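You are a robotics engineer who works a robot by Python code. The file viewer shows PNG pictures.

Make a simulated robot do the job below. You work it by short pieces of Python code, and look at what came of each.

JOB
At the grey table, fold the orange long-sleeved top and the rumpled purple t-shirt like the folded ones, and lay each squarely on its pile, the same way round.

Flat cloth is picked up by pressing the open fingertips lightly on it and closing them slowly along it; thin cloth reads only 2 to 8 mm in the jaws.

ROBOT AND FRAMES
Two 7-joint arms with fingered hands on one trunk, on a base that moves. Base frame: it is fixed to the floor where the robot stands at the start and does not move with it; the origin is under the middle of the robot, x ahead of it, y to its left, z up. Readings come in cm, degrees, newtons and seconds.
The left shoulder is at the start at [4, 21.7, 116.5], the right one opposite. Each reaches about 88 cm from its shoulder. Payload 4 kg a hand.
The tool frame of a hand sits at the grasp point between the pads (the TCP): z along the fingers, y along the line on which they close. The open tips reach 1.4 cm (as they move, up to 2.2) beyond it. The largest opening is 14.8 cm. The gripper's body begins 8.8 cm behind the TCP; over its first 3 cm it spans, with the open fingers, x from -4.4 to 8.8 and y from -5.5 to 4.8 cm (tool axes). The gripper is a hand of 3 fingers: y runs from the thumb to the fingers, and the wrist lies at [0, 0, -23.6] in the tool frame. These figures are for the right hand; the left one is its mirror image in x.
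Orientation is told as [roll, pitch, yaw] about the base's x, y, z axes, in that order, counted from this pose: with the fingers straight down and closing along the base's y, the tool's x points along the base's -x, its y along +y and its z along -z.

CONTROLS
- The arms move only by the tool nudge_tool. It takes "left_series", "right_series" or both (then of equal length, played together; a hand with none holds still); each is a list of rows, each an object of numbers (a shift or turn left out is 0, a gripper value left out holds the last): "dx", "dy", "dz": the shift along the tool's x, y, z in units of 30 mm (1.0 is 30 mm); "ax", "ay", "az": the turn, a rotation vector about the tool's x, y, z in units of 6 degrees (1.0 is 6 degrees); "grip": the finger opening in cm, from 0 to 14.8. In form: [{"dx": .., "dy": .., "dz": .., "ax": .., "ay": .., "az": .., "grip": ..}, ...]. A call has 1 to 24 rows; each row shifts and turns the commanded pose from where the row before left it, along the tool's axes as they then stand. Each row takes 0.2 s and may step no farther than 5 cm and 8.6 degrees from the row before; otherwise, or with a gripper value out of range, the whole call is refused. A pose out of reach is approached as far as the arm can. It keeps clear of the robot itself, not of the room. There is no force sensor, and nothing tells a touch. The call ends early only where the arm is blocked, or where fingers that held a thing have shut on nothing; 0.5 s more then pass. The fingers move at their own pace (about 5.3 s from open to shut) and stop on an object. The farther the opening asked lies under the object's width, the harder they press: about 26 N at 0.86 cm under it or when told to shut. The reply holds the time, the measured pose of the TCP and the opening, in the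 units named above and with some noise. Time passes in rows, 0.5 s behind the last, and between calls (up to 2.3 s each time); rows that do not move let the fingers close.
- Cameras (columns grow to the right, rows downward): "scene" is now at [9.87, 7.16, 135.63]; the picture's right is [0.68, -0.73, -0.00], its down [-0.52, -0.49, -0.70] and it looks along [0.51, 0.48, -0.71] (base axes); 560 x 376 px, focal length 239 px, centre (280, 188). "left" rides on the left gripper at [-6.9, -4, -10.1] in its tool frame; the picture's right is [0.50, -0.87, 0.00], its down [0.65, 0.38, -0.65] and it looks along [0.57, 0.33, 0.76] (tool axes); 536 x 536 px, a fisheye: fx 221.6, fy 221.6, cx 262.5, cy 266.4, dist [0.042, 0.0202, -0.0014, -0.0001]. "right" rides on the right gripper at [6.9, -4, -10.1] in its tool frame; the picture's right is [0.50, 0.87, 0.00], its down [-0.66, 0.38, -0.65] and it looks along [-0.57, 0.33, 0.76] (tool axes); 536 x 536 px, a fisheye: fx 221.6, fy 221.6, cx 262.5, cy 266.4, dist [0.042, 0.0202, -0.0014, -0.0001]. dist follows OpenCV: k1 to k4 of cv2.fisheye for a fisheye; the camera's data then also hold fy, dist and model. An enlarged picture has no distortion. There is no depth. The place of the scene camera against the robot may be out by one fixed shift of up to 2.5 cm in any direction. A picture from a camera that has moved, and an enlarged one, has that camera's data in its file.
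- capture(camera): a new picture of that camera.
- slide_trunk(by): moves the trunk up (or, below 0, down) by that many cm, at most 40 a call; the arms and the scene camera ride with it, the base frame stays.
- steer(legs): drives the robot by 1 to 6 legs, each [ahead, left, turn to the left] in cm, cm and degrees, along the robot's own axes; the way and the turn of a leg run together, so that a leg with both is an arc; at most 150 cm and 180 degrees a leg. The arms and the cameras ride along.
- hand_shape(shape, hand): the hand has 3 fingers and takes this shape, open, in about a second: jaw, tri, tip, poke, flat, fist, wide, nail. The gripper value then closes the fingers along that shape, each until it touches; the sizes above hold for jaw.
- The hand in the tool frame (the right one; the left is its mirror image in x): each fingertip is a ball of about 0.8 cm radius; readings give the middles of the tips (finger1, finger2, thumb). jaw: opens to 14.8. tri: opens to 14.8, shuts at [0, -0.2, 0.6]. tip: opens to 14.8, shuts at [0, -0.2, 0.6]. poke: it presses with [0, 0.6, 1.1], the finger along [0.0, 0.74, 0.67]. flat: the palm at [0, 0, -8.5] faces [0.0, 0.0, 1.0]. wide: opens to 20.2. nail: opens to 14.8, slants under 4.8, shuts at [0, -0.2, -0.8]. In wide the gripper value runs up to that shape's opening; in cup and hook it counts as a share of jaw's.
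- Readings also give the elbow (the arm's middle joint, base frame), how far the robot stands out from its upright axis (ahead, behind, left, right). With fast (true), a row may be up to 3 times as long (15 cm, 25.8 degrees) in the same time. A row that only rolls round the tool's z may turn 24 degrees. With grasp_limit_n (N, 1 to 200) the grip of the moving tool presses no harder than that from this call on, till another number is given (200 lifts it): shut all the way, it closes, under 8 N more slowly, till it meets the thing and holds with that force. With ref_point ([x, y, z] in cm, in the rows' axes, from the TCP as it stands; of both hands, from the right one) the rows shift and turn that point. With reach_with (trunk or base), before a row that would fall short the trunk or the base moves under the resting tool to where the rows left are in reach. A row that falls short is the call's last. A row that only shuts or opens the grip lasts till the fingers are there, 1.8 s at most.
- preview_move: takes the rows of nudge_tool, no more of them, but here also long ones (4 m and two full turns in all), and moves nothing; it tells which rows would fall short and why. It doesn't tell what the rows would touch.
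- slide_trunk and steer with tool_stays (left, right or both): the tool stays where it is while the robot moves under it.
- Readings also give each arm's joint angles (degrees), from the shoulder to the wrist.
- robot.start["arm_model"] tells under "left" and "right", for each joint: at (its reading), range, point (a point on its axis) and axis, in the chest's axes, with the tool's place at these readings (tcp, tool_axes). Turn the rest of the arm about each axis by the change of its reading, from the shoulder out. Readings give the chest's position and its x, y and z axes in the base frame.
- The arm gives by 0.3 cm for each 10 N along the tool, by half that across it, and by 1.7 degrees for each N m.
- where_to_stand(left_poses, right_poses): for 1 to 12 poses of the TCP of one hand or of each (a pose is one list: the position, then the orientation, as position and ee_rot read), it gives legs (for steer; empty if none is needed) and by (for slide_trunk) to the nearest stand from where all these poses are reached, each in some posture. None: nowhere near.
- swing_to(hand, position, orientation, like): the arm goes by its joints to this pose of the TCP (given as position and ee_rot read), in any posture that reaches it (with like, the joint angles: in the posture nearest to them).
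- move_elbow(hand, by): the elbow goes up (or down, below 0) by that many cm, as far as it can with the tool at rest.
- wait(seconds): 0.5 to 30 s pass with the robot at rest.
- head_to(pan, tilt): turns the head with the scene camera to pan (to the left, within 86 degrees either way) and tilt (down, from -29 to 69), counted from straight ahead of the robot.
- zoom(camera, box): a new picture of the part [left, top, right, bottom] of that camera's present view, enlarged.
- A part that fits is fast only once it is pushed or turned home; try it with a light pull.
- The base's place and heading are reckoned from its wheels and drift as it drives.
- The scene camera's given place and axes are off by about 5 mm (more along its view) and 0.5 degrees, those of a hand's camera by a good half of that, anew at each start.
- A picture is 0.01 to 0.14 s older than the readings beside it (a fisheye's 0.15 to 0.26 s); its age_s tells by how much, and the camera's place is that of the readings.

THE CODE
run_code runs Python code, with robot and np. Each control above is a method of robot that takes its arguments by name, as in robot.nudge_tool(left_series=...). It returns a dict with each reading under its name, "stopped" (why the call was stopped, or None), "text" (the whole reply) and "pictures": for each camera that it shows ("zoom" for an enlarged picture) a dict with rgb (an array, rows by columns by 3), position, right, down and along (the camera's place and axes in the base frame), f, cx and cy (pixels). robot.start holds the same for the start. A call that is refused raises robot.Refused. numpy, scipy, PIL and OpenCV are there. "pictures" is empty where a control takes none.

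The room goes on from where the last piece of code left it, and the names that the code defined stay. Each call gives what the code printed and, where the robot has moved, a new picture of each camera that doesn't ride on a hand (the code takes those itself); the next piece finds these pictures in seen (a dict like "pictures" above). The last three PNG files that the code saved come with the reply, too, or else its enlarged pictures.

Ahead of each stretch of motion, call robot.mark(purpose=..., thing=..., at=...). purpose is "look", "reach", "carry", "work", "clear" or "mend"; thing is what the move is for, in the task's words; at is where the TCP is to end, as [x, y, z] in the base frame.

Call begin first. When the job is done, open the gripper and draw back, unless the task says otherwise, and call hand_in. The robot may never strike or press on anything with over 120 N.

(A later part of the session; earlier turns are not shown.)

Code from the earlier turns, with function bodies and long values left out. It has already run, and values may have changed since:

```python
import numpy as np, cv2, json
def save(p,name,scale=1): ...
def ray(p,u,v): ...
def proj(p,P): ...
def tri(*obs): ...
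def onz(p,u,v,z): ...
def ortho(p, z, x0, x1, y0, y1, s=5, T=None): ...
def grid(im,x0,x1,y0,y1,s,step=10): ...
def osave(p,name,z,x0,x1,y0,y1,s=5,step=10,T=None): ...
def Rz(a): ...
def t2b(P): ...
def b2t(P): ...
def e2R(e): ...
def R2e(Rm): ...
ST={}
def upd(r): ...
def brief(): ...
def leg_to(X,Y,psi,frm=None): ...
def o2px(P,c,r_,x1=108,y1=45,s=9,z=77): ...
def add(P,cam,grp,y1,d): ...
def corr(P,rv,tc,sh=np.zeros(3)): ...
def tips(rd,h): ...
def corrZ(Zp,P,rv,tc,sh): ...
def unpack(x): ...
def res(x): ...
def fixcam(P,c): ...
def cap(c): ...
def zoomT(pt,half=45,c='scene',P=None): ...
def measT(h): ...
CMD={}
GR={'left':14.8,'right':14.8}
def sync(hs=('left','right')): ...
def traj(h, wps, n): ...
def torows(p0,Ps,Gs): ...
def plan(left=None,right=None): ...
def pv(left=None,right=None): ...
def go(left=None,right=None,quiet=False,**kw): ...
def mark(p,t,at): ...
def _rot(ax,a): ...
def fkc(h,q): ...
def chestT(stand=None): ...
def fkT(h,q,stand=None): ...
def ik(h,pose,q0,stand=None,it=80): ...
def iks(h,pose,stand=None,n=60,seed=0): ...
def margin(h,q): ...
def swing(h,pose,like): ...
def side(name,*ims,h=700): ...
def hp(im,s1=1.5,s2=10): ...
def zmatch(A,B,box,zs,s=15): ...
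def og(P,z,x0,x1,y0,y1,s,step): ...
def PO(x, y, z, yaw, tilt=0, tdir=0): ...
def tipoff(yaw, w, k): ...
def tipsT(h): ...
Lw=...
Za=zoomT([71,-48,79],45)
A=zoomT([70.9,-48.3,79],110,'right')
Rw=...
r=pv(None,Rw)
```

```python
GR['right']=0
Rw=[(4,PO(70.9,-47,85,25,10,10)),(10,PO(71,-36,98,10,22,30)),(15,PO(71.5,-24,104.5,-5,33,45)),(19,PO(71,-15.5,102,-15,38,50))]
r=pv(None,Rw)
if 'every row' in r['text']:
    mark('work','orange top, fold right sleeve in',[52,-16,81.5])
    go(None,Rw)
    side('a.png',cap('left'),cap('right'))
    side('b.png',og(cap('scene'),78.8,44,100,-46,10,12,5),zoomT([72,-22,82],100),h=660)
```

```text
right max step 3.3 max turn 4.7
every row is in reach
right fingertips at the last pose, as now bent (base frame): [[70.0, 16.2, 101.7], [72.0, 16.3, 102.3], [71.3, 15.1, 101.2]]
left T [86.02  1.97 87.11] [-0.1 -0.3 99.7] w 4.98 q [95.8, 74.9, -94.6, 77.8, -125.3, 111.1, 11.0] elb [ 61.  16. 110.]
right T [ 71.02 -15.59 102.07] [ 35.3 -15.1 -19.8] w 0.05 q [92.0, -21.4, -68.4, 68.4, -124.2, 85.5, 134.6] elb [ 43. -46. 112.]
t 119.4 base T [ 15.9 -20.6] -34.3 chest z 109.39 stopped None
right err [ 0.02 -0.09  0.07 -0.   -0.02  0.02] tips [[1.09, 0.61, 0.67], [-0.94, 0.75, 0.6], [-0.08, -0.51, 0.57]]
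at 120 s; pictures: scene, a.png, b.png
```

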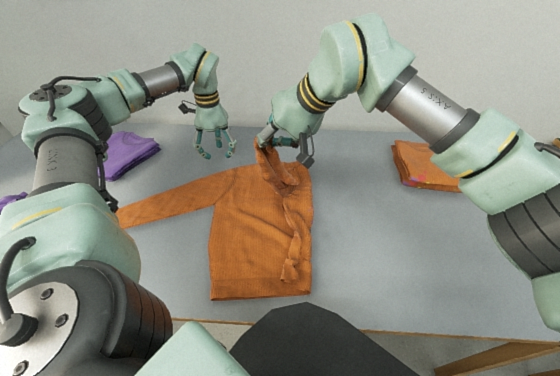

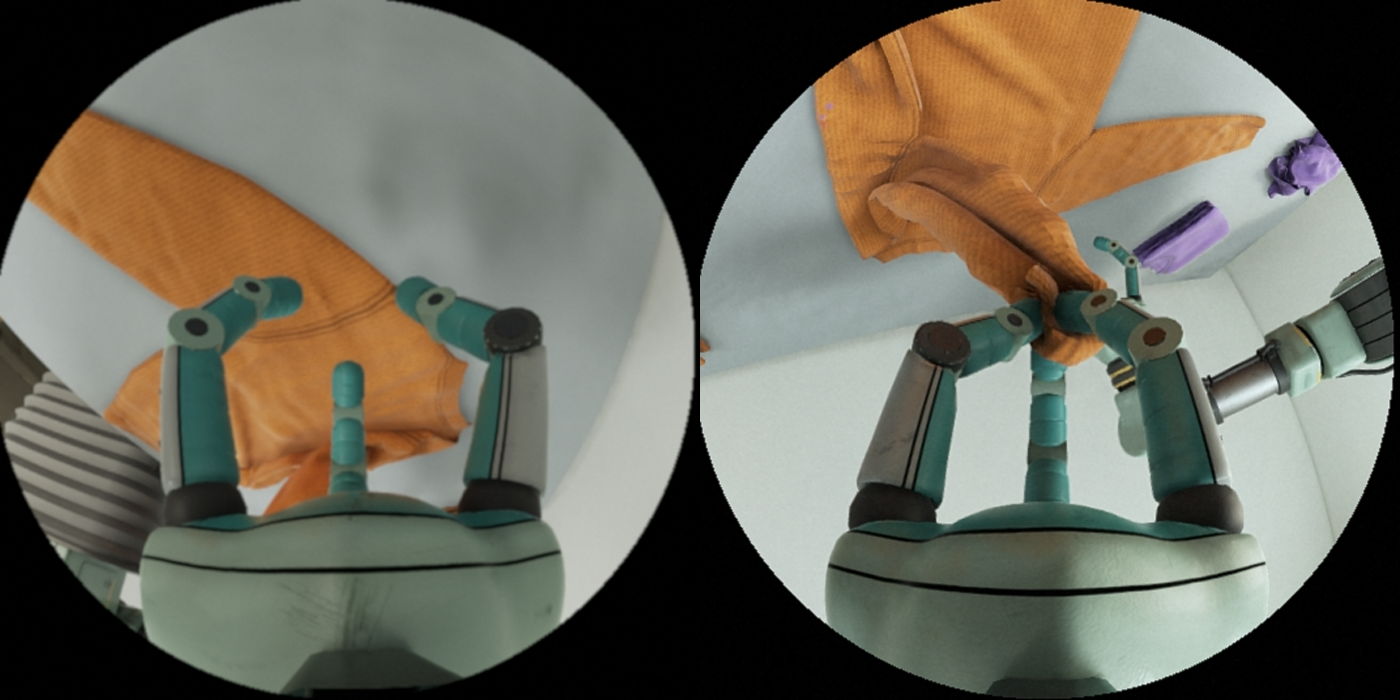

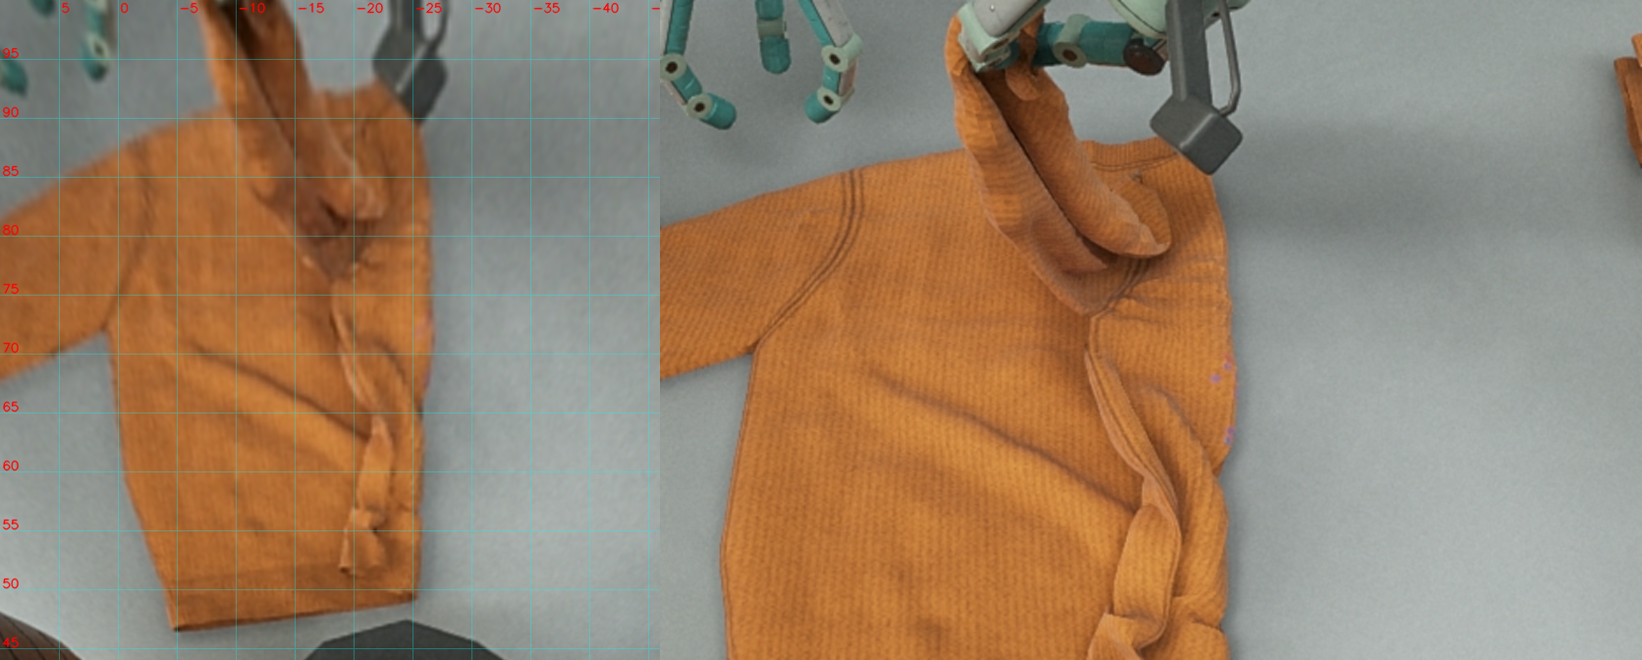

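```python
Rw=[(6,PO(62.5,-15.5,92,-22,30,58)),(12,PO(54.8,-16,81.8,-28,22,70))]
r=pv(None,Rw)
if 'every row' in r['text']:
    go(None,Rw)
    side('a.png',cap('left'),cap('right'))
    side('b.png',og(cap('scene'),78.8,44,100,-46,10,12,5),zoomT([68,-20,80],100),h=660)
```

```text
right max step 2.9 max turn 2.7
every row is in reach
right fingertips at the last pose, as now bent (base frame): [[55.5, 9.0, 81.5], [57.5, 9.0, 81.5], [56.5, 7.8, 81.1]]
left T [86.03  1.98 87.1 ] [-0.1 -0.3 99.7] w 4.98 q [95.6, 74.8, -94.6, 77.7, -125.2, 110.9, 11.0] elb [ 61.  16. 110.]
right T [ 54.8  -16.06  81.85] [ 21.9   3.1 -27.2] w 0.06 q [72.7, -13.7, -85.0, 97.7, -135.9, 94.3, 164.1] elb [ 41. -50. 100.]
t 122.6 base T [ 15.9 -20.6] -34.3 chest z 109.45 stopped None
right err [ 0.   -0.06  0.05  0.09  0.11  0.22] tips [[1.09, 0.61, 0.67], [-0.85, 0.89, 0.64], [-0.08, -0.51, 0.57]]
at 123 s; pictures: scene, a.png, b.png
```

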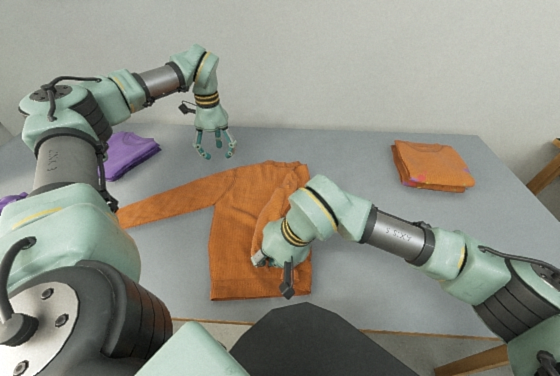

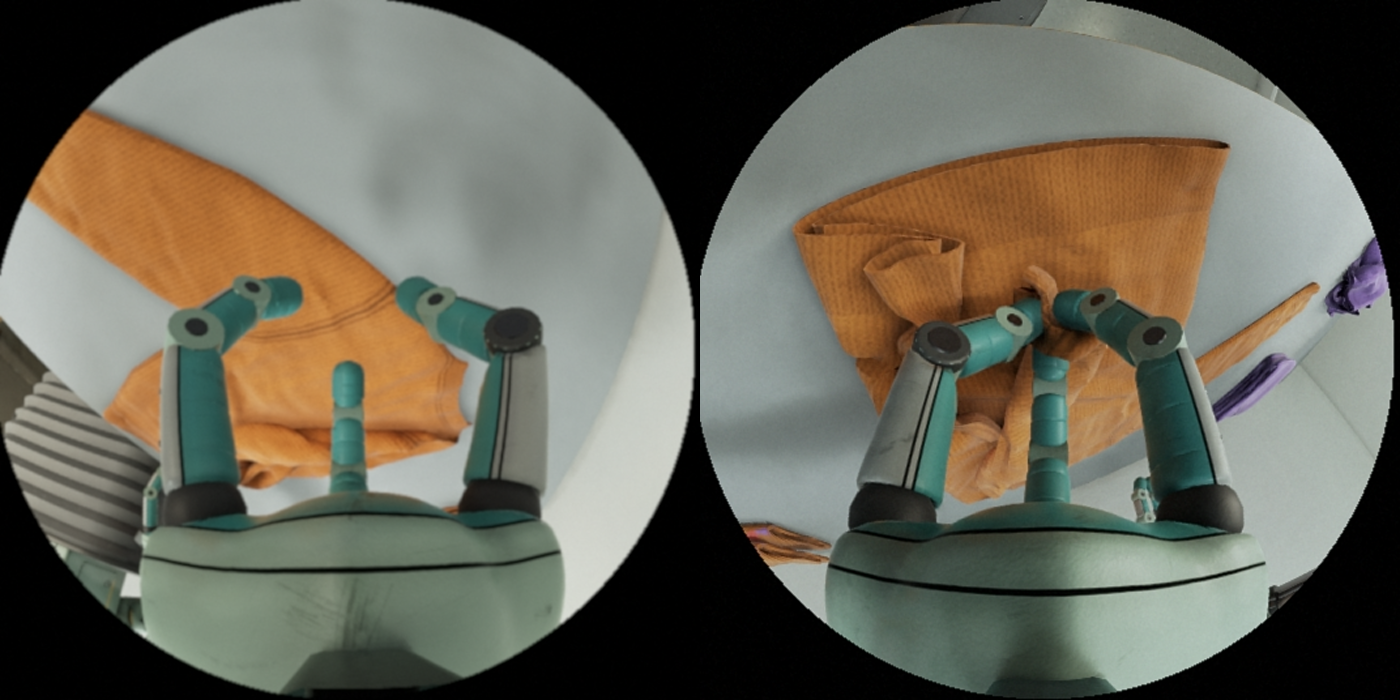

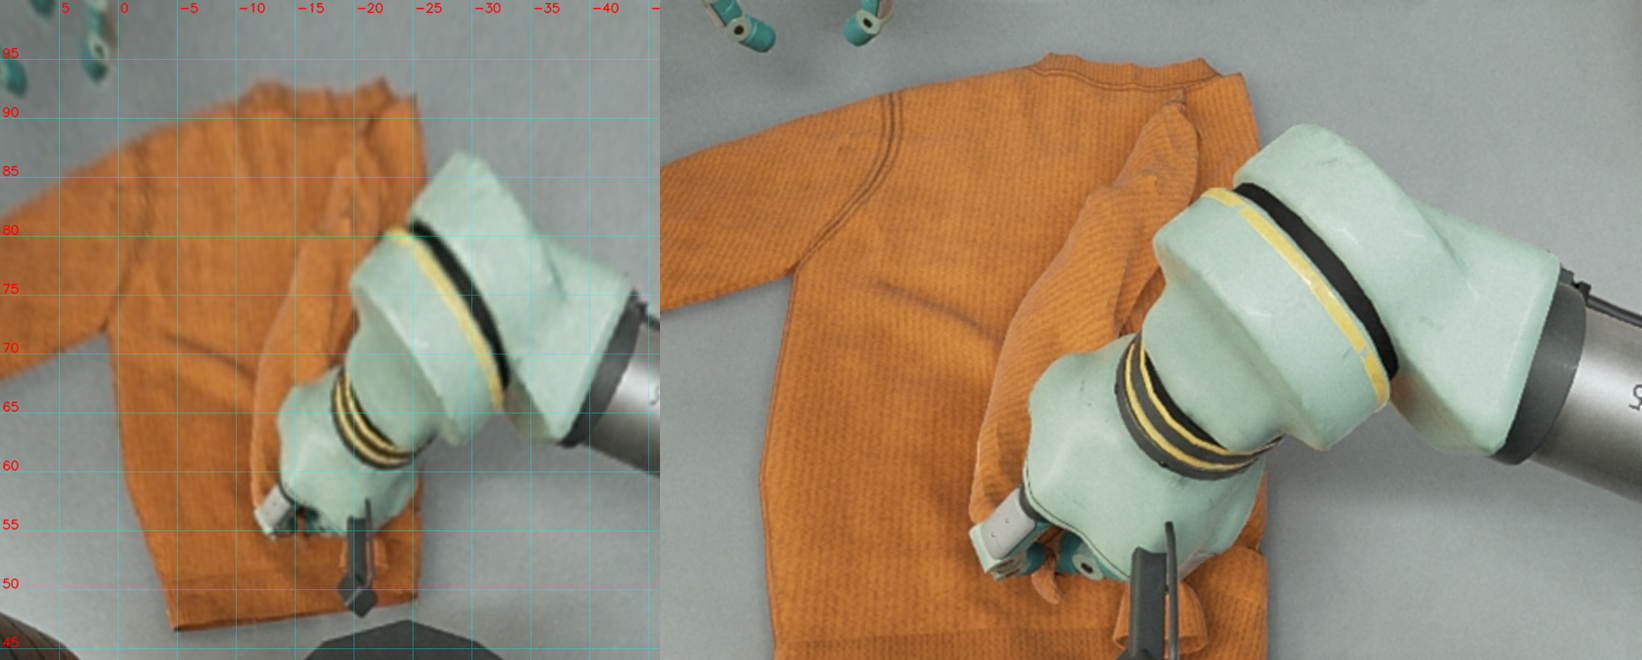

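```python
Rw=[(2,PO(54.0,-17,81.6,-28,22,70),0.3),(3,PO(54.0,-17,81.6,-28,22,70),4.6),(10,PO(53.5,-17,81.9,-28,20,70),4.6),(14,PO(53.5,-20,88,-20,12,70),4.6),(20,PO(52,-31,87,-3),4.6)]
Lw=[(5,PO(83,6,88,100),5),(20,PO(63,26,87,125),5.5)]
r=pv(Lw,Rw)
```

```text
left max step 2.6 max turn 2.5
right max step 2.5 max turn 4.6
every row is in reach
left fingertips at the last pose, as now bent (base frame): [[43.4, 49.9, 86.4], [48.2, 47.0, 86.4], [48.3, 52.7, 86.5]]
right fingertips at the last pose, as now bent (base frame): [[59.0, -6.5, 86.3], [60.7, -5.7, 86.4], [60.4, -7.3, 86.4]]
at 123 s; pictures: scene
```

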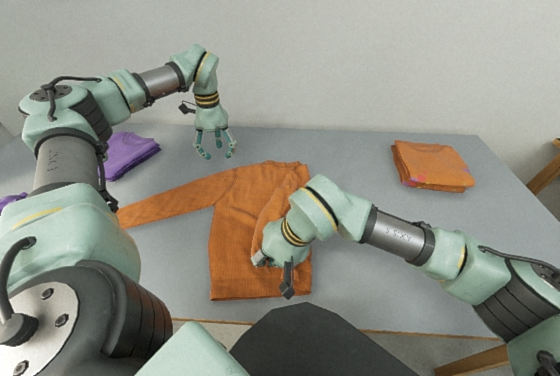

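```python
mark('reach','orange top, left cuff',[63,26,87])
go(Lw,Rw)
side('a.png',cap('left'),cap('right'))
side('b.png',og(cap('left'),78.5,48,80,10,42,21,2),og(cap('scene'),78.8,44,100,-36,10,12,5),h=672)
```

```text
left T [63.05 26.02 87.05] [  0.    0.2 124.9] w 5.38 q [96.5, 123.7, -89.3, 106.5, -132.1, 119.2, 11.7] elb [ 35.  31. 108.]
right T [ 52.01 -31.12  87.04] [ 0.1 -0.1 -3.1] w 4.7 q [93.2, -4.0, -91.0, 102.8, -121.2, 106.5, 131.5] elb [ 40. -57. 112.]
t 127.5 base T [ 15.9 -20.6] -34.3 chest z 109.56 stopped None
left err [ 0.05  0.02  0.05  0.    0.2  -0.1 ] tips [[-2.95, 1.66, 0.57], [3.1, 1.77, 0.6], [-0.03, -3.47, 0.58]]
right err [ 0.01 -0.12  0.04  0.1  -0.1  -0.1 ] tips [[2.79, 1.58, 0.66], [-2.65, 1.53, 0.47], [0.04, -3.06, 0.7]]
at 128 s; pictures: scene, a.png, b.png
```

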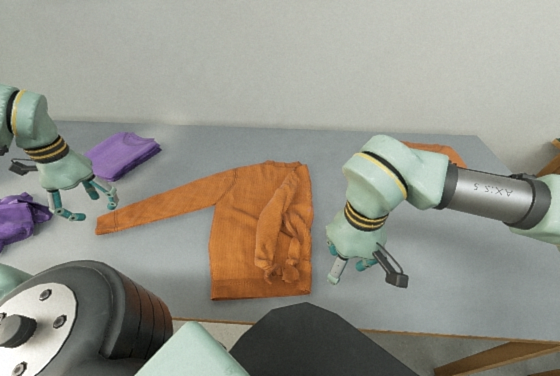

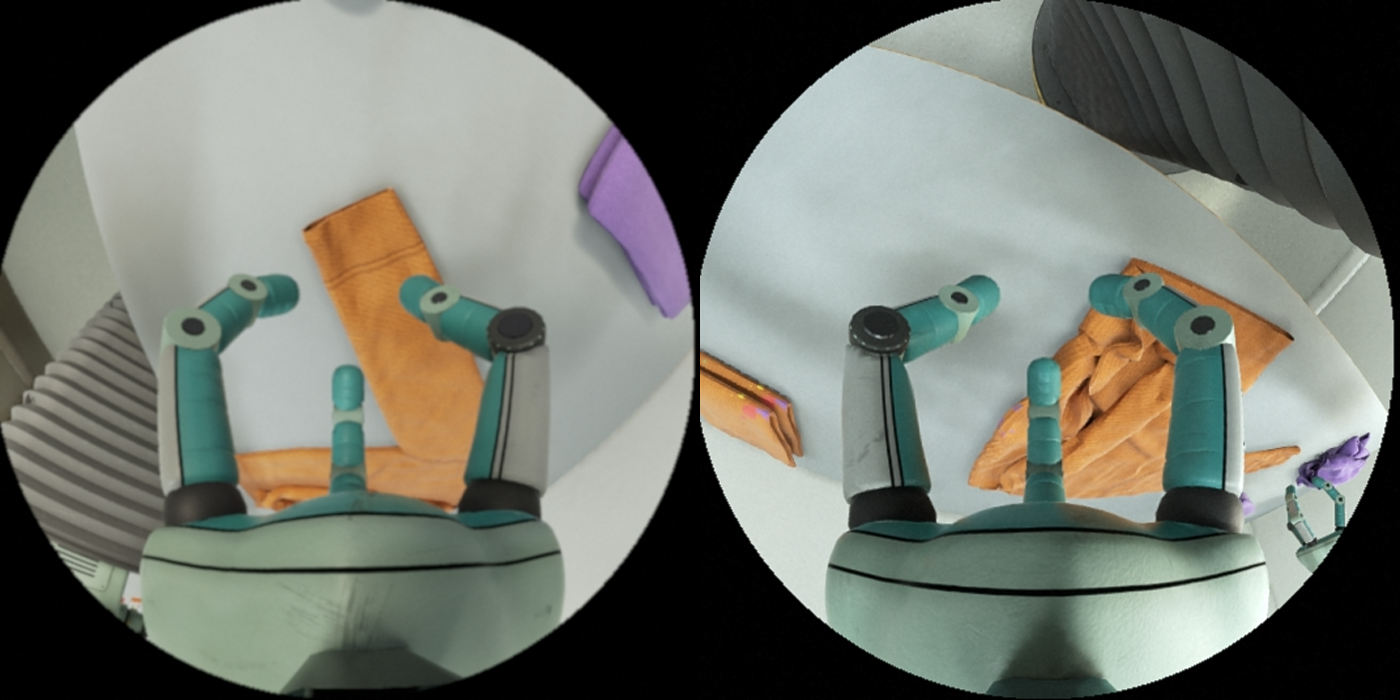

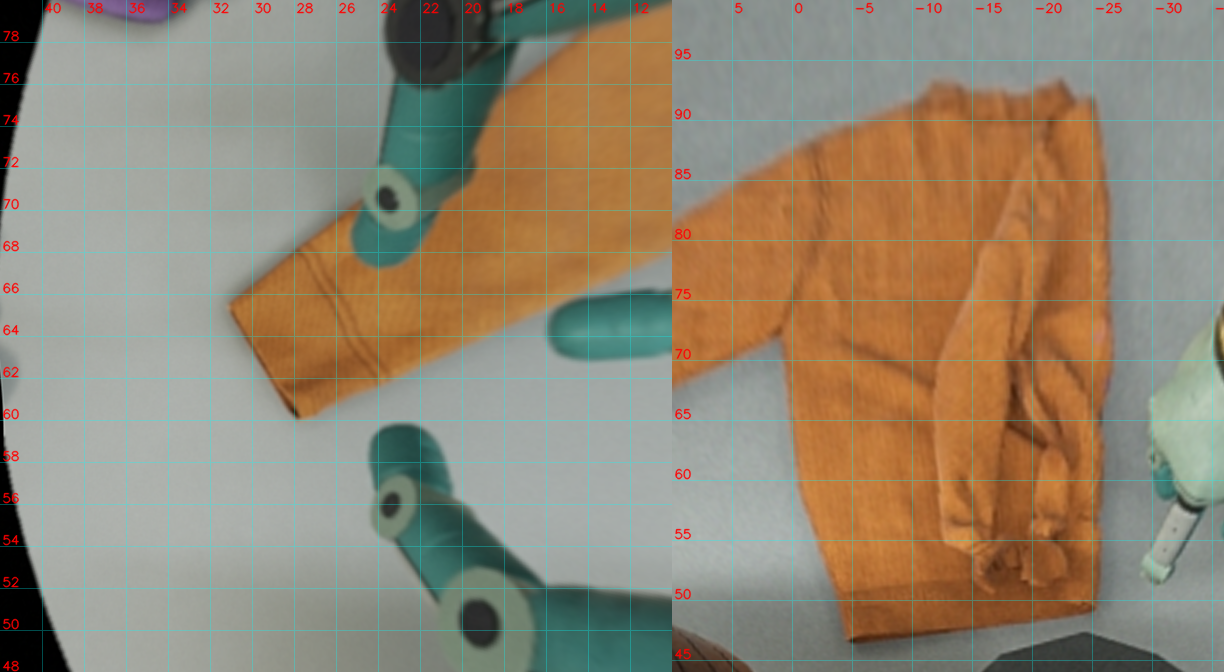

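```python
def pinch(h,pose,w,shift=(0,0),pre=None):
    # rows for: settle on the cloth, then shut while the hand shifts so that one tip stays put
    n=int(np.ceil(w/0.56))+1
    p2=list(pose); p2[0]+=shift[0]; p2[1]+=shift[1]
    return [(1,list(pose),0),(n,p2,0),(n+2,p2,0)]
P_=PO(64.05,27.5,79.47,150)
Lw=[(4,PO(64,27.3,82,146),4.0),(7,P_,4.0)]
go(Lw,quiet=True); print(tipsT('left'),measT('left').round(2))
A=zoomT([64,27.5,78.3],110,'left')
go(pinch('left',PO(64.05,27.5,79.5,150),4.0,(0.5,-0.8)))
side('a.png',A,zoomT([64.5,26.7,78.3],110,'left'))
GR['left']=0
Lw=[(8,PO(59,14,93,172,5,180)),(16,PO(52.5,1,81.3,195,15,170))]
r=pv(Lw)
```

```text
[[61.3 27.5 79. ]
 [65.4 25.1 79.1]
 [65.5 29.9 79.1]] [ 6.408e+01  2.750e+01  7.965e+01 -1.000e-01  0.000e+00  1.499e+02]
left T [64.59 26.79 79.71] [ -0.2   0.  149.9] w 0.06 q [110.4, 123.2, -106.2, 101.6, -138.4, 113.8, 36.4] elb [ 37.  30. 103.]
right T [ 52.   -31.12  87.06] [ 0.1 -0.1 -3.1] w 4.7 q [93.3, -4.0, -90.9, 102.7, -121.1, 106.7, 131.4] elb [ 40. -57. 112.]
t 133.5 base T [ 15.9 -20.6] -34.3 chest z 109.4 stopped None
left err [ 0.04  0.09  0.21 -0.2   0.   -0.1 ] tips [[-0.82, 0.43, 0.7], [0.75, 0.51, 0.57], [0.01, -0.91, 0.68]]
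left max step 3.3 max turn 4.2
every row is in reach
left fingertips at the last pose, as now bent (base frame): [[47.0, 21.8, 80.7], [48.2, 22.8, 80.5], [46.7, 23.4, 80.8]]
at 134 s; pictures: scene, a.png
```

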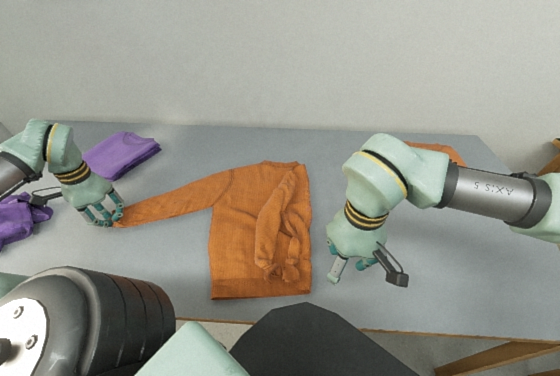

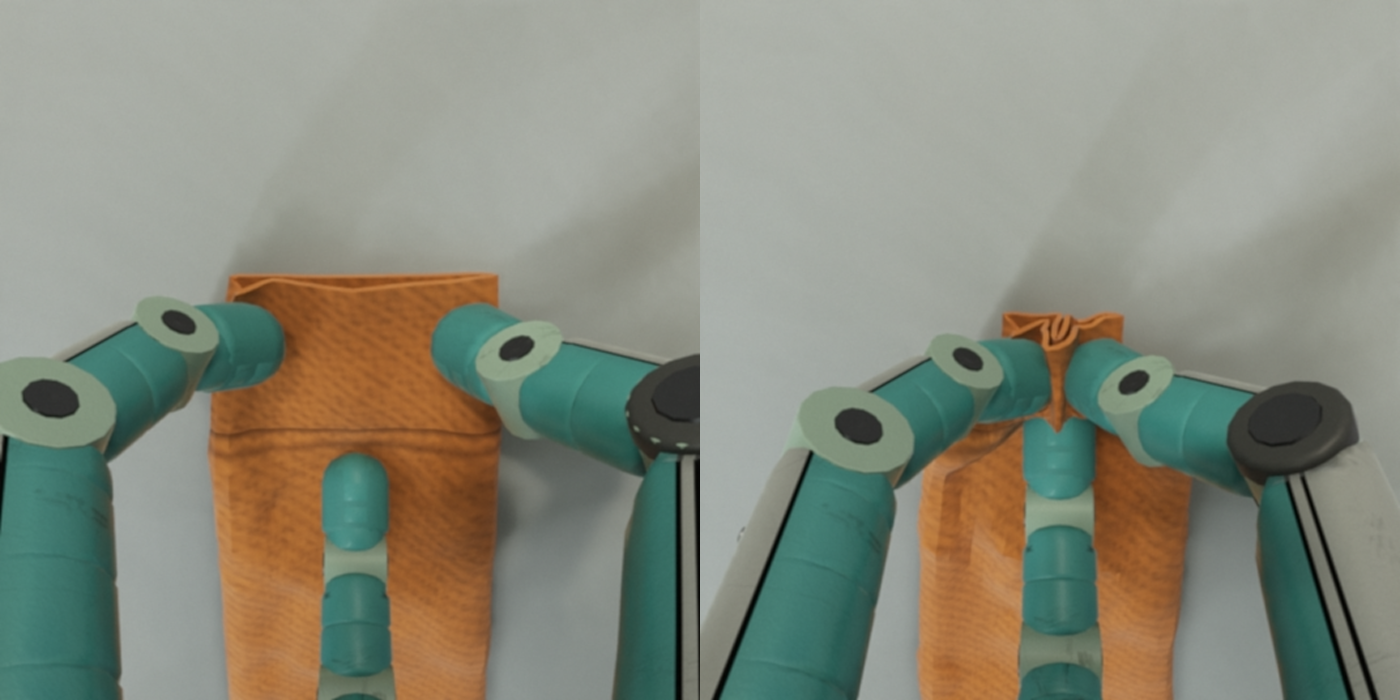

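```python
Lw=[(8,PO(60,14.5,92.5,172,5,180)),(16,PO(54,2,81.0,195,14,170))]
mark('work','orange top, fold left sleeve down',[54,2,81])
go(Lw)
side('a.png',cap('left'),cap('right'))
side('b.png',og(cap('left'),78.8,44,100,-20,26,12,5),og(cap('scene'),78.8,44,100,-36,26,12,5),h=672)
```

```text
left T [54.    1.99 81.  ] [  -6.1  -12.3 -164.3] w 0.05 q [112.9, 101.6, -122.6, 140.8, -126.1, 113.9, 142.7] elb [ 49.  27. 106.]
right T [ 51.98 -31.06  87.  ] [ 0.1 -0.1 -3.1] w 4.7 q [93.3, -4.1, -90.9, 102.8, -121.2, 106.7, 131.6] elb [ 40. -57. 112.]
t 137.3 base T [ 15.9 -20.6] -34.3 chest z 109.39 stopped None
left err [-0.0000e+00 -1.0000e-02  0.0000e+00 -8.0000e-02  3.7000e-01 -3.5997e+02] tips [[-0.82, 0.43, 0.7], [0.73, 0.41, 0.62], [0.01, -0.91, 0.68]]
at 138 s; pictures: scene, a.png, b.png
```

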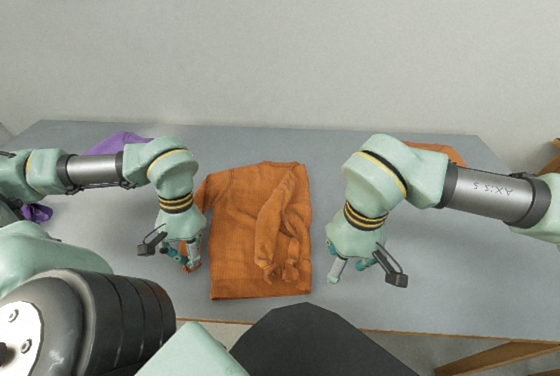

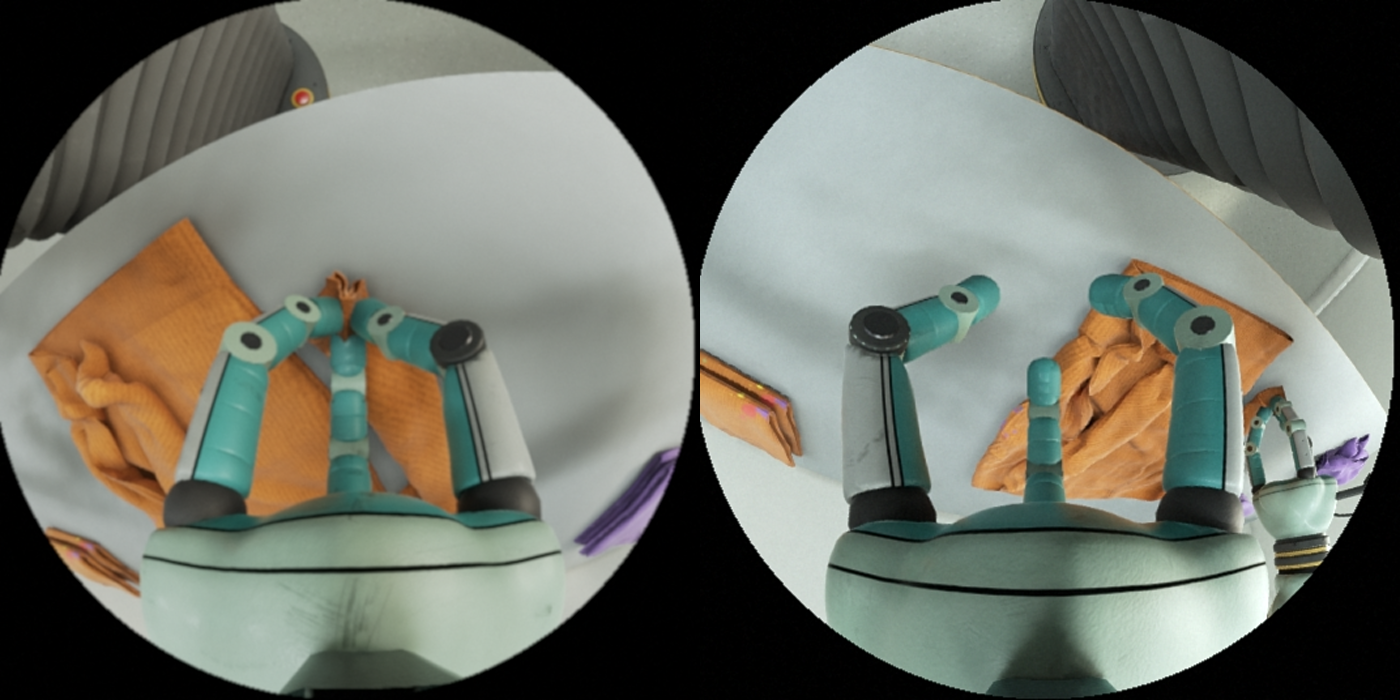

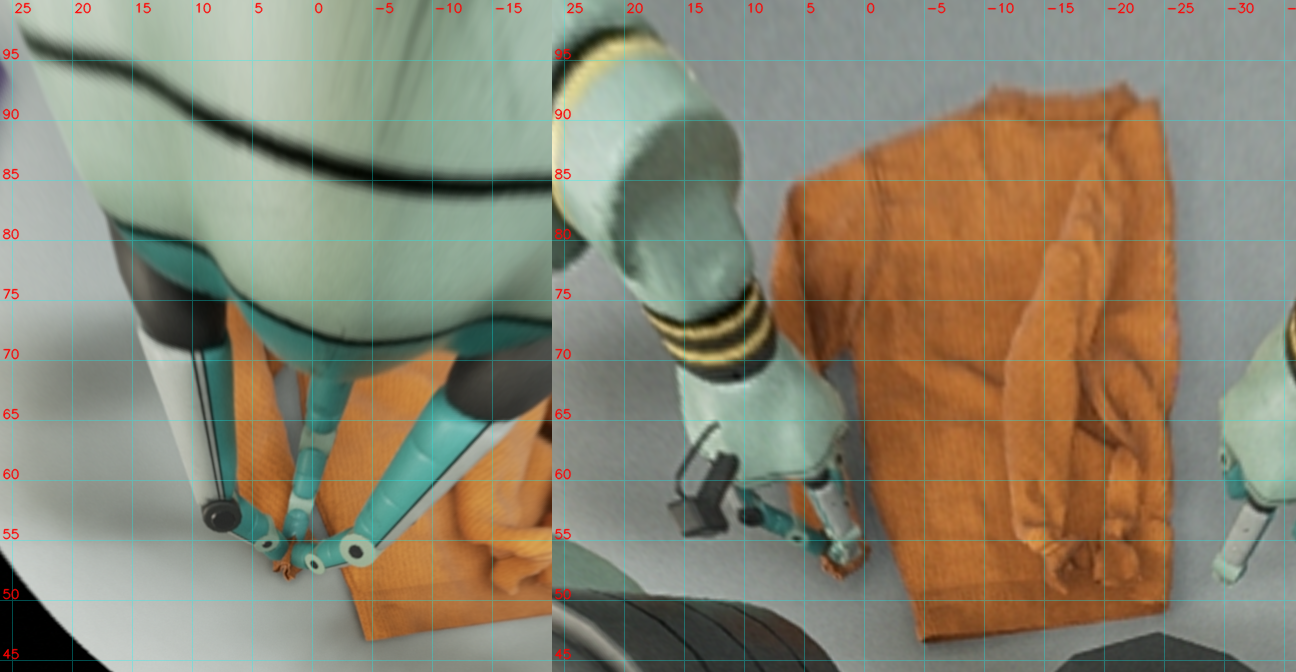

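```python
Lw=[(1,PO(54,2,80.7,195,14,170),3.6),(7,PO(54,2,80.7,195,14,170),3.6),(11,PO(58,2,87,175,8,170),4.0),(22,PO(76,-10,90,85),4.4),(32,PO(87.5,-26,84,5),4.4)]
Rw=[(22,PO(52,-31,87,-3),4.6),(32,PO(52.9,-26,84,0),4.4)]
r=pv(Lw,Rw)
if 'every row' in r['text']:
    mark('reach','orange top, right folded edge',[87.5,-26,84])
    go(Lw,Rw)
    side('a.png',cap('left'),cap('right'))
    side('b.png',og(cap('left'),79,76,98,-34,-12,30,2),og(cap('right'),79,44,66,-34,-12,30,2),h=660)
    side('c.png',og(cap('scene'),78.8,44,100,-36,26,12,5),h=672)
```

```text
left max step 2.7 max turn 10.6
right max step 0.9 max turn 0.4
every row is in reach
left fingertips at the last pose, as now bent (base frame): [[90.9, 13.4, 83.4], [89.6, 12.6, 83.5], [90.9, 11.8, 83.5]]
right fingertips at the last pose, as now bent (base frame): [[55.8, -1.4, 83.4], [60.8, 0.7, 83.5], [60.2, -4.6, 83.4]]
Traceback (most recent call last):
  File "code47", line 7, in <module>
    go(Lw,Rw)
    ~~^^^^^^^
  File "code11", line 54, in go
    r=upd(robot.nudge_tool(**{h+'_series':o[2][b[i]:b[i+1]] for h,o in out.items()},**kw))
          ~~~~~~~~~~~~~~~~^^^^^^^^^^^^^^^^^^^^^^^^^^^^^^^^^^^^^^^^^^^^^^^^^^^^^^^^^^^^^^^
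Refused: row 1 steps farther than a row can; nothing moved
at 141 s; pictures: scene
```

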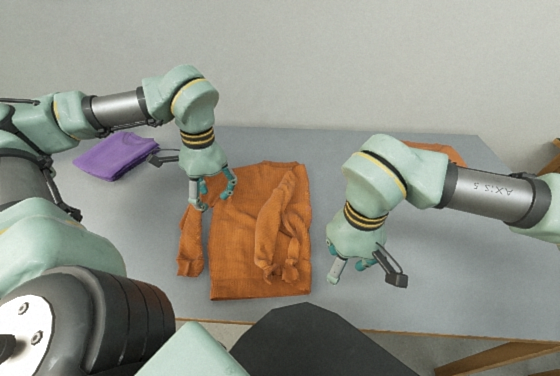

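```python
_plan0=plan
def plan(left=None,right=None):
    for k in range(12):
        n,out=_plan0(left,right)
        m=max(max(3*np.linalg.norm([r['dx'],r['dy'],r['dz']])/4.8,6*np.linalg.norm([r['ax'],r['ay'],r['az']])/8.3) for o in out.values() for r in o[2])
        if m<=1: return n,out
        f=lambda W:None if W is None else [(int(np.ceil(w[0]*m*1.02)),*w[1:]) for w in W]
        left,right=f(left),f(right)
    return n,out
print(CMD)
Lw=[(7,PO(80,-16,88.5,128),4.4),(14,PO(87.5,-26,84,125),4.4)]
Rw=[(6,PO(52,-30.5,87,-3),4.6),(14,PO(52.9,-26,84,0),4.4)]
r=pv(Lw,Rw)
if 'every row' in r['text']:
    go(Lw,Rw)
    side('a.png',cap('left'),cap('right'))
    side('b.png',og(cap('left'),79,76,98,-34,-12,30,2),og(cap('right'),79,44,66,-34,-12,30,2),h=660)
    side('c.png',og(cap('scene'),78.8,44,100,-36,26,12,5),h=672)
```

```text
{'left': array([ 65.88612132,  -1.5710083 ,  89.07283796,  -0.18769003,
        -3.14264929, 137.08738518]), 'right': array([ 52., -31.,  87.,   0.,   0.,  -3.])}
left max step 3.9 max turn 1.9
right max step 1.0 max turn 0.6
every row is in reach
left fingertips at the last pose, as now bent (base frame): [[87.6, 12.7, 83.5], [91.9, 10.1, 83.5], [91.9, 15.1, 83.5]]
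right fingertips at the last pose, as now bent (base frame): [[55.8, -1.4, 83.4], [60.8, 0.7, 83.5], [60.2, -4.6, 83.4]]
left T [ 87.51 -26.07  84.06] [  0.    0.2 125.1] w 4.24 q [94.7, 38.9, -103.9, 59.8, -111.6, 98.6, 59.3] elb [ 68.  -5. 111.]
right T [ 52.93 -26.08  83.98] [ 0.   0.  -0.1] w 4.56 q [90.4, -12.2, -93.5, 97.1, -123.3, 104.5, 132.1] elb [ 42. -52. 110.]
t 144.7 base T [ 15.9 -20.6] -34.3 chest z 109.41 stopped None
left err [ 0.01 -0.07  0.06  0.    0.2   0.1 ] tips [[-2.59, 1.49, 0.56], [2.59, 1.53, 0.56], [0.01, -3.01, 0.62]]
right err [ 0.03 -0.08 -0.02  0.    0.   -0.1 ] tips [[2.62, 1.49, 0.59], [-2.65, 1.53, 0.47], [0.03, -2.97, 0.65]]
at 145 s; pictures: scene, a.png, b.png, c.png
```

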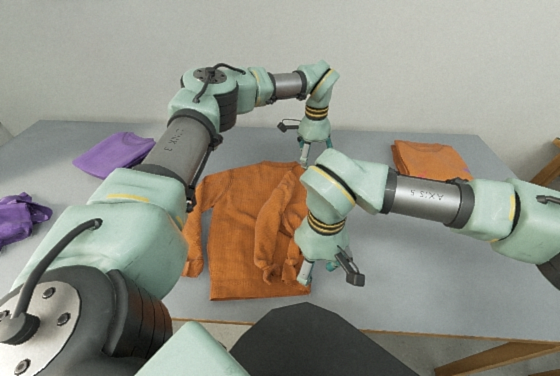

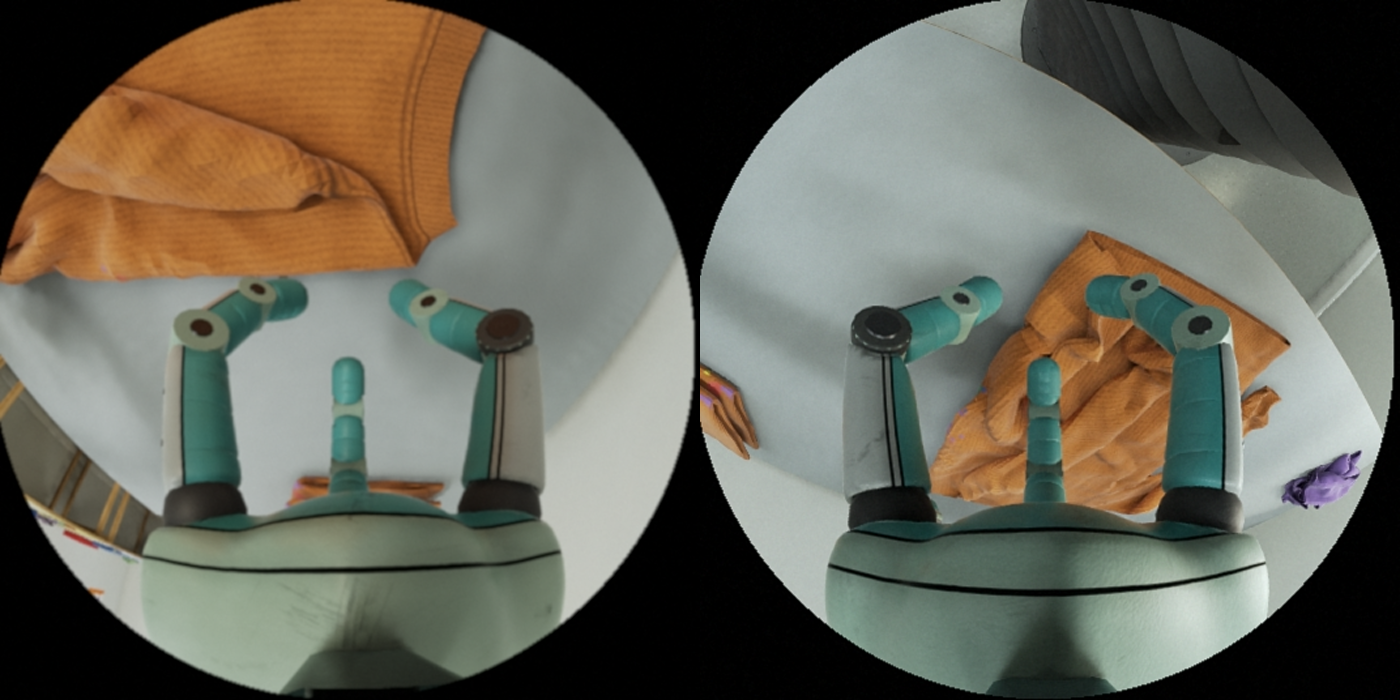

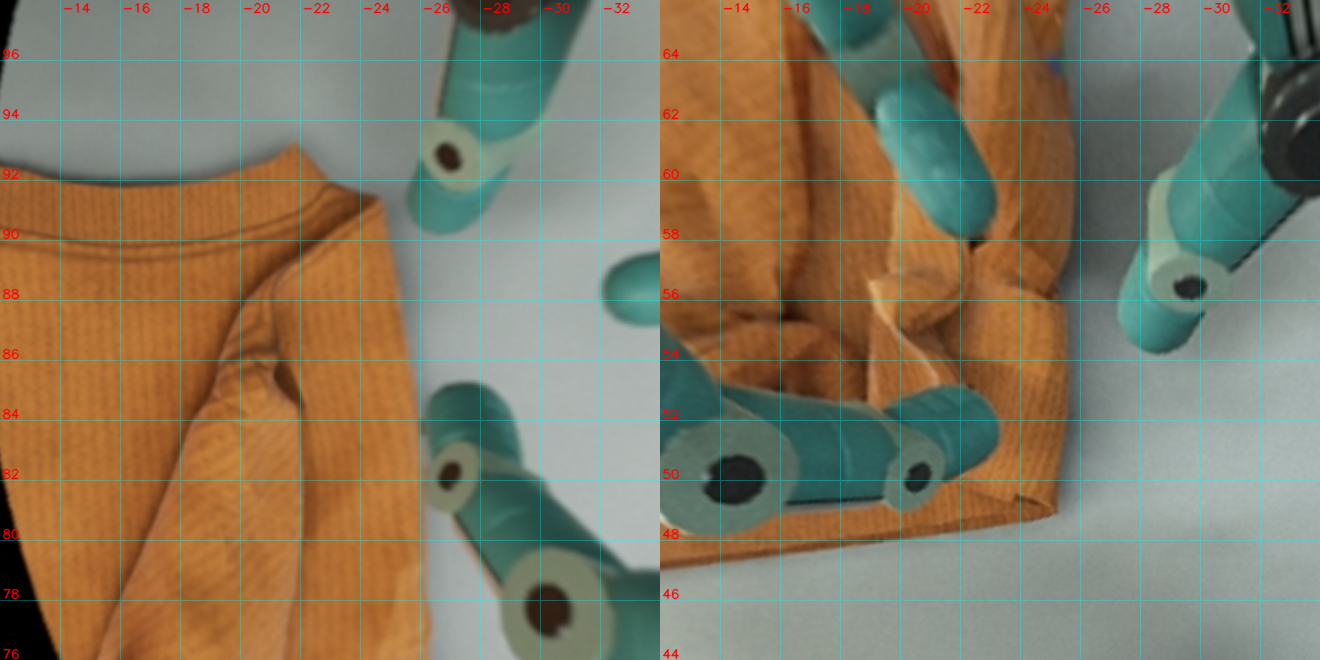

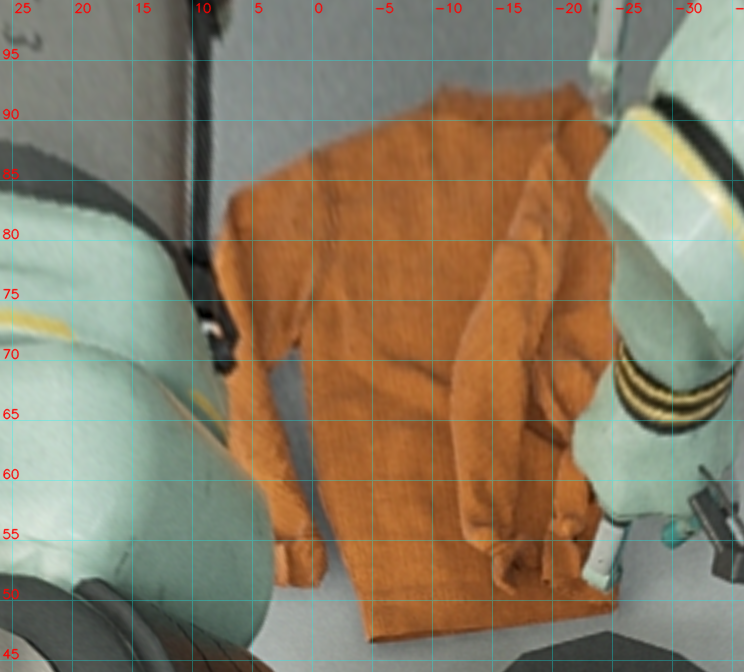

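```python
PL=PO(87.7,-25.9,79.58,131); PR=PO(52.8,-26.0,79.55,-4)
go([(3,PO(87.7,-25.9,81.2,130),4.4),(6,PL,4.4)],[(3,PO(52.8,-26,81.2,-3),4.4),(6,PR,4.4)],quiet=True)
for h in('left','right'): print(tipsT(h),measT(h).round(2))
go(pinch('left',PL,4.4,(-1.5,0.9)),pinch('right',PR,4.4,(1.3,1.0)))
GR['left']=GR['right']=0
side('a.png',zoomT([86.5,-25,78.8],110,'left'),zoomT([54,-25,78.8],110,'right'))
```

```text
[[ 84.9 -25.   79.3]
 [ 88.3 -28.9  79.3]
 [ 90.  -24.   79.3]] [ 87.73 -25.98  79.89  -0.3    0.3  130.7 ]
[[ 50.3 -24.3  79.3]
 [ 55.4 -24.7  79.1]
 [ 52.5 -29.   79.1]] [ 52.73 -26.03  79.79   0.1   -0.1   -3.9 ]
left T [ 86.27 -25.09  79.86] [ -0.3   0.4 130.6] w 0.0 q [90.1, 41.6, -102.4, 65.0, -113.3, 93.7, 70.0] elb [ 68.  -4. 109.]
right T [ 54.04 -25.14  79.74] [ 0.   0.  -3.9] w 0.0 q [85.6, -14.4, -96.8, 92.2, -126.4, 101.9, 135.0] elb [ 42. -50. 106.]
t 150.9 base T [ 15.9 -20.6] -34.3 chest z 109.42 stopped None
left err [ 0.07 -0.09  0.28 -0.3   0.4  -0.4 ] tips [[-0.53, 0.25, 0.74], [0.38, 0.03, 0.78], [-0.03, -0.87, 0.51]]
right err [-0.06 -0.14  0.19  0.    0.    0.1 ] tips [[1.0, 0.68, 0.68], [-0.53, 0.26, 0.61], [0.03, -0.41, 0.7]]
at 151 s; pictures: scene, a.png
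```

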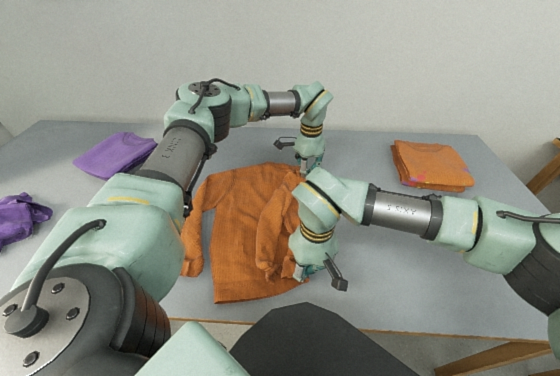

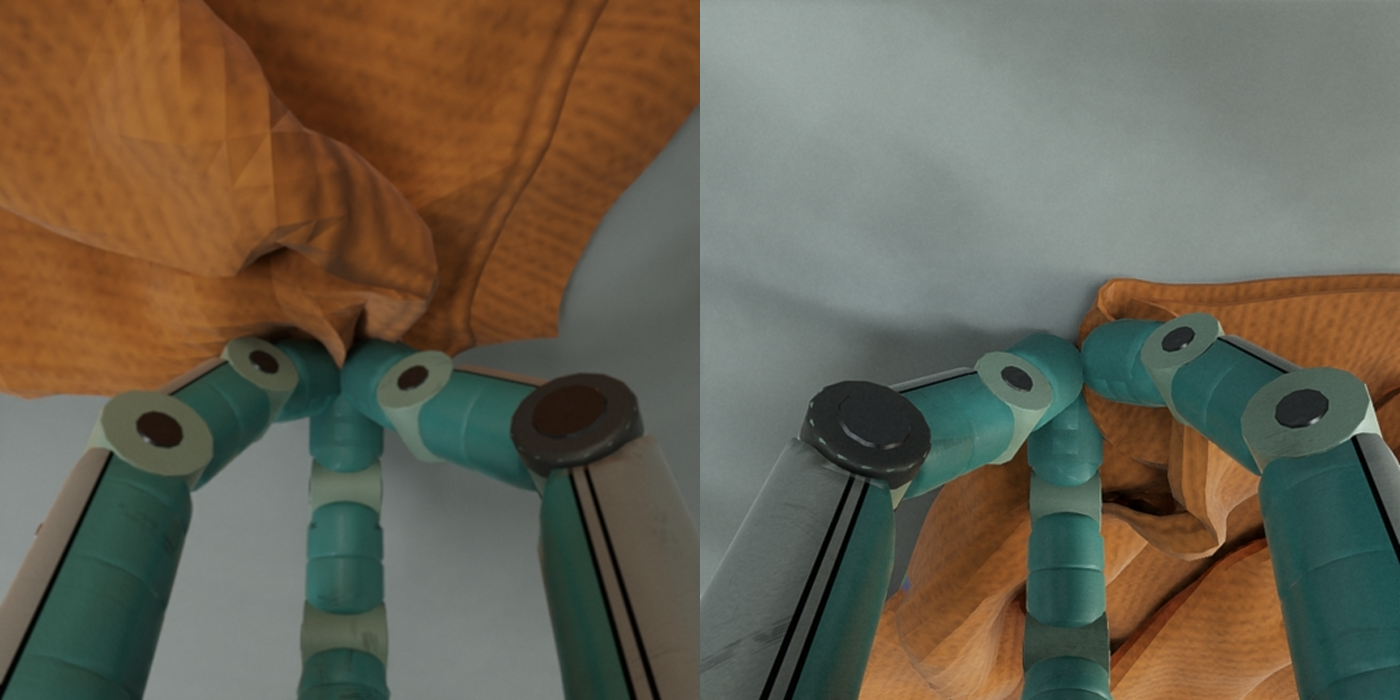

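```python
Lw=[(6,PO(86.2,-19.5,85.3,131,0,0))]
Rw=[(6,PO(53.8,-19.5,85.3,-4,10,90))]
r=pv(Lw,Rw)
if 'every row' in r['text']:
    mark('work','orange top, roll body over the left side',[86,10,81.5])
    go(Lw,Rw)
    side('a.png',cap('left'),cap('right'))
    side('c.png',og(cap('scene'),78.8,40,100,-36,20,12,5),og(cap('left'),78.8,40,100,-36,20,12,5),h=720)
```

```text
left max step 1.9 max turn 0.0
right max step 1.9 max turn 2.4
every row is in reach
left fingertips at the last pose, as now bent (base frame): [[86.0, 18.0, 84.7], [86.9, 17.9, 84.7], [86.9, 18.8, 84.9]]
right fingertips at the last pose, as now bent (base frame): [[55.8, 4.9, 84.8], [57.5, 5.1, 84.8], [57.2, 4.2, 84.6]]
left T [ 86.2  -19.56  85.34] [-1.000e-01  3.000e-01  1.306e+02] w 0.0 q [97.5, 49.9, -104.2, 72.7, -114.0, 99.9, 66.1] elb [ 68.   2. 112.]
right T [ 53.84 -19.56  85.28] [10.   0.5 -3.9] w 0.0 q [86.0, -16.1, -87.7, 93.0, -122.8, 101.1, 137.0] elb [ 43. -50. 107.]
t 152.6 base T [ 15.9 -20.6] -34.4 chest z 109.41 stopped None
left err [ 0.   -0.06  0.04 -0.1   0.3  -0.4 ] tips [[-0.53, 0.25, 0.74], [0.38, 0.03, 0.78], [0.06, -0.83, 0.49]]
right err [ 0.04 -0.06 -0.02  0.02 -0.19  0.04] tips [[1.0, 0.68, 0.68], [-0.53, 0.26, 0.61], [0.03, -0.41, 0.7]]
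at 153 s; pictures: scene, a.png, c.png
```

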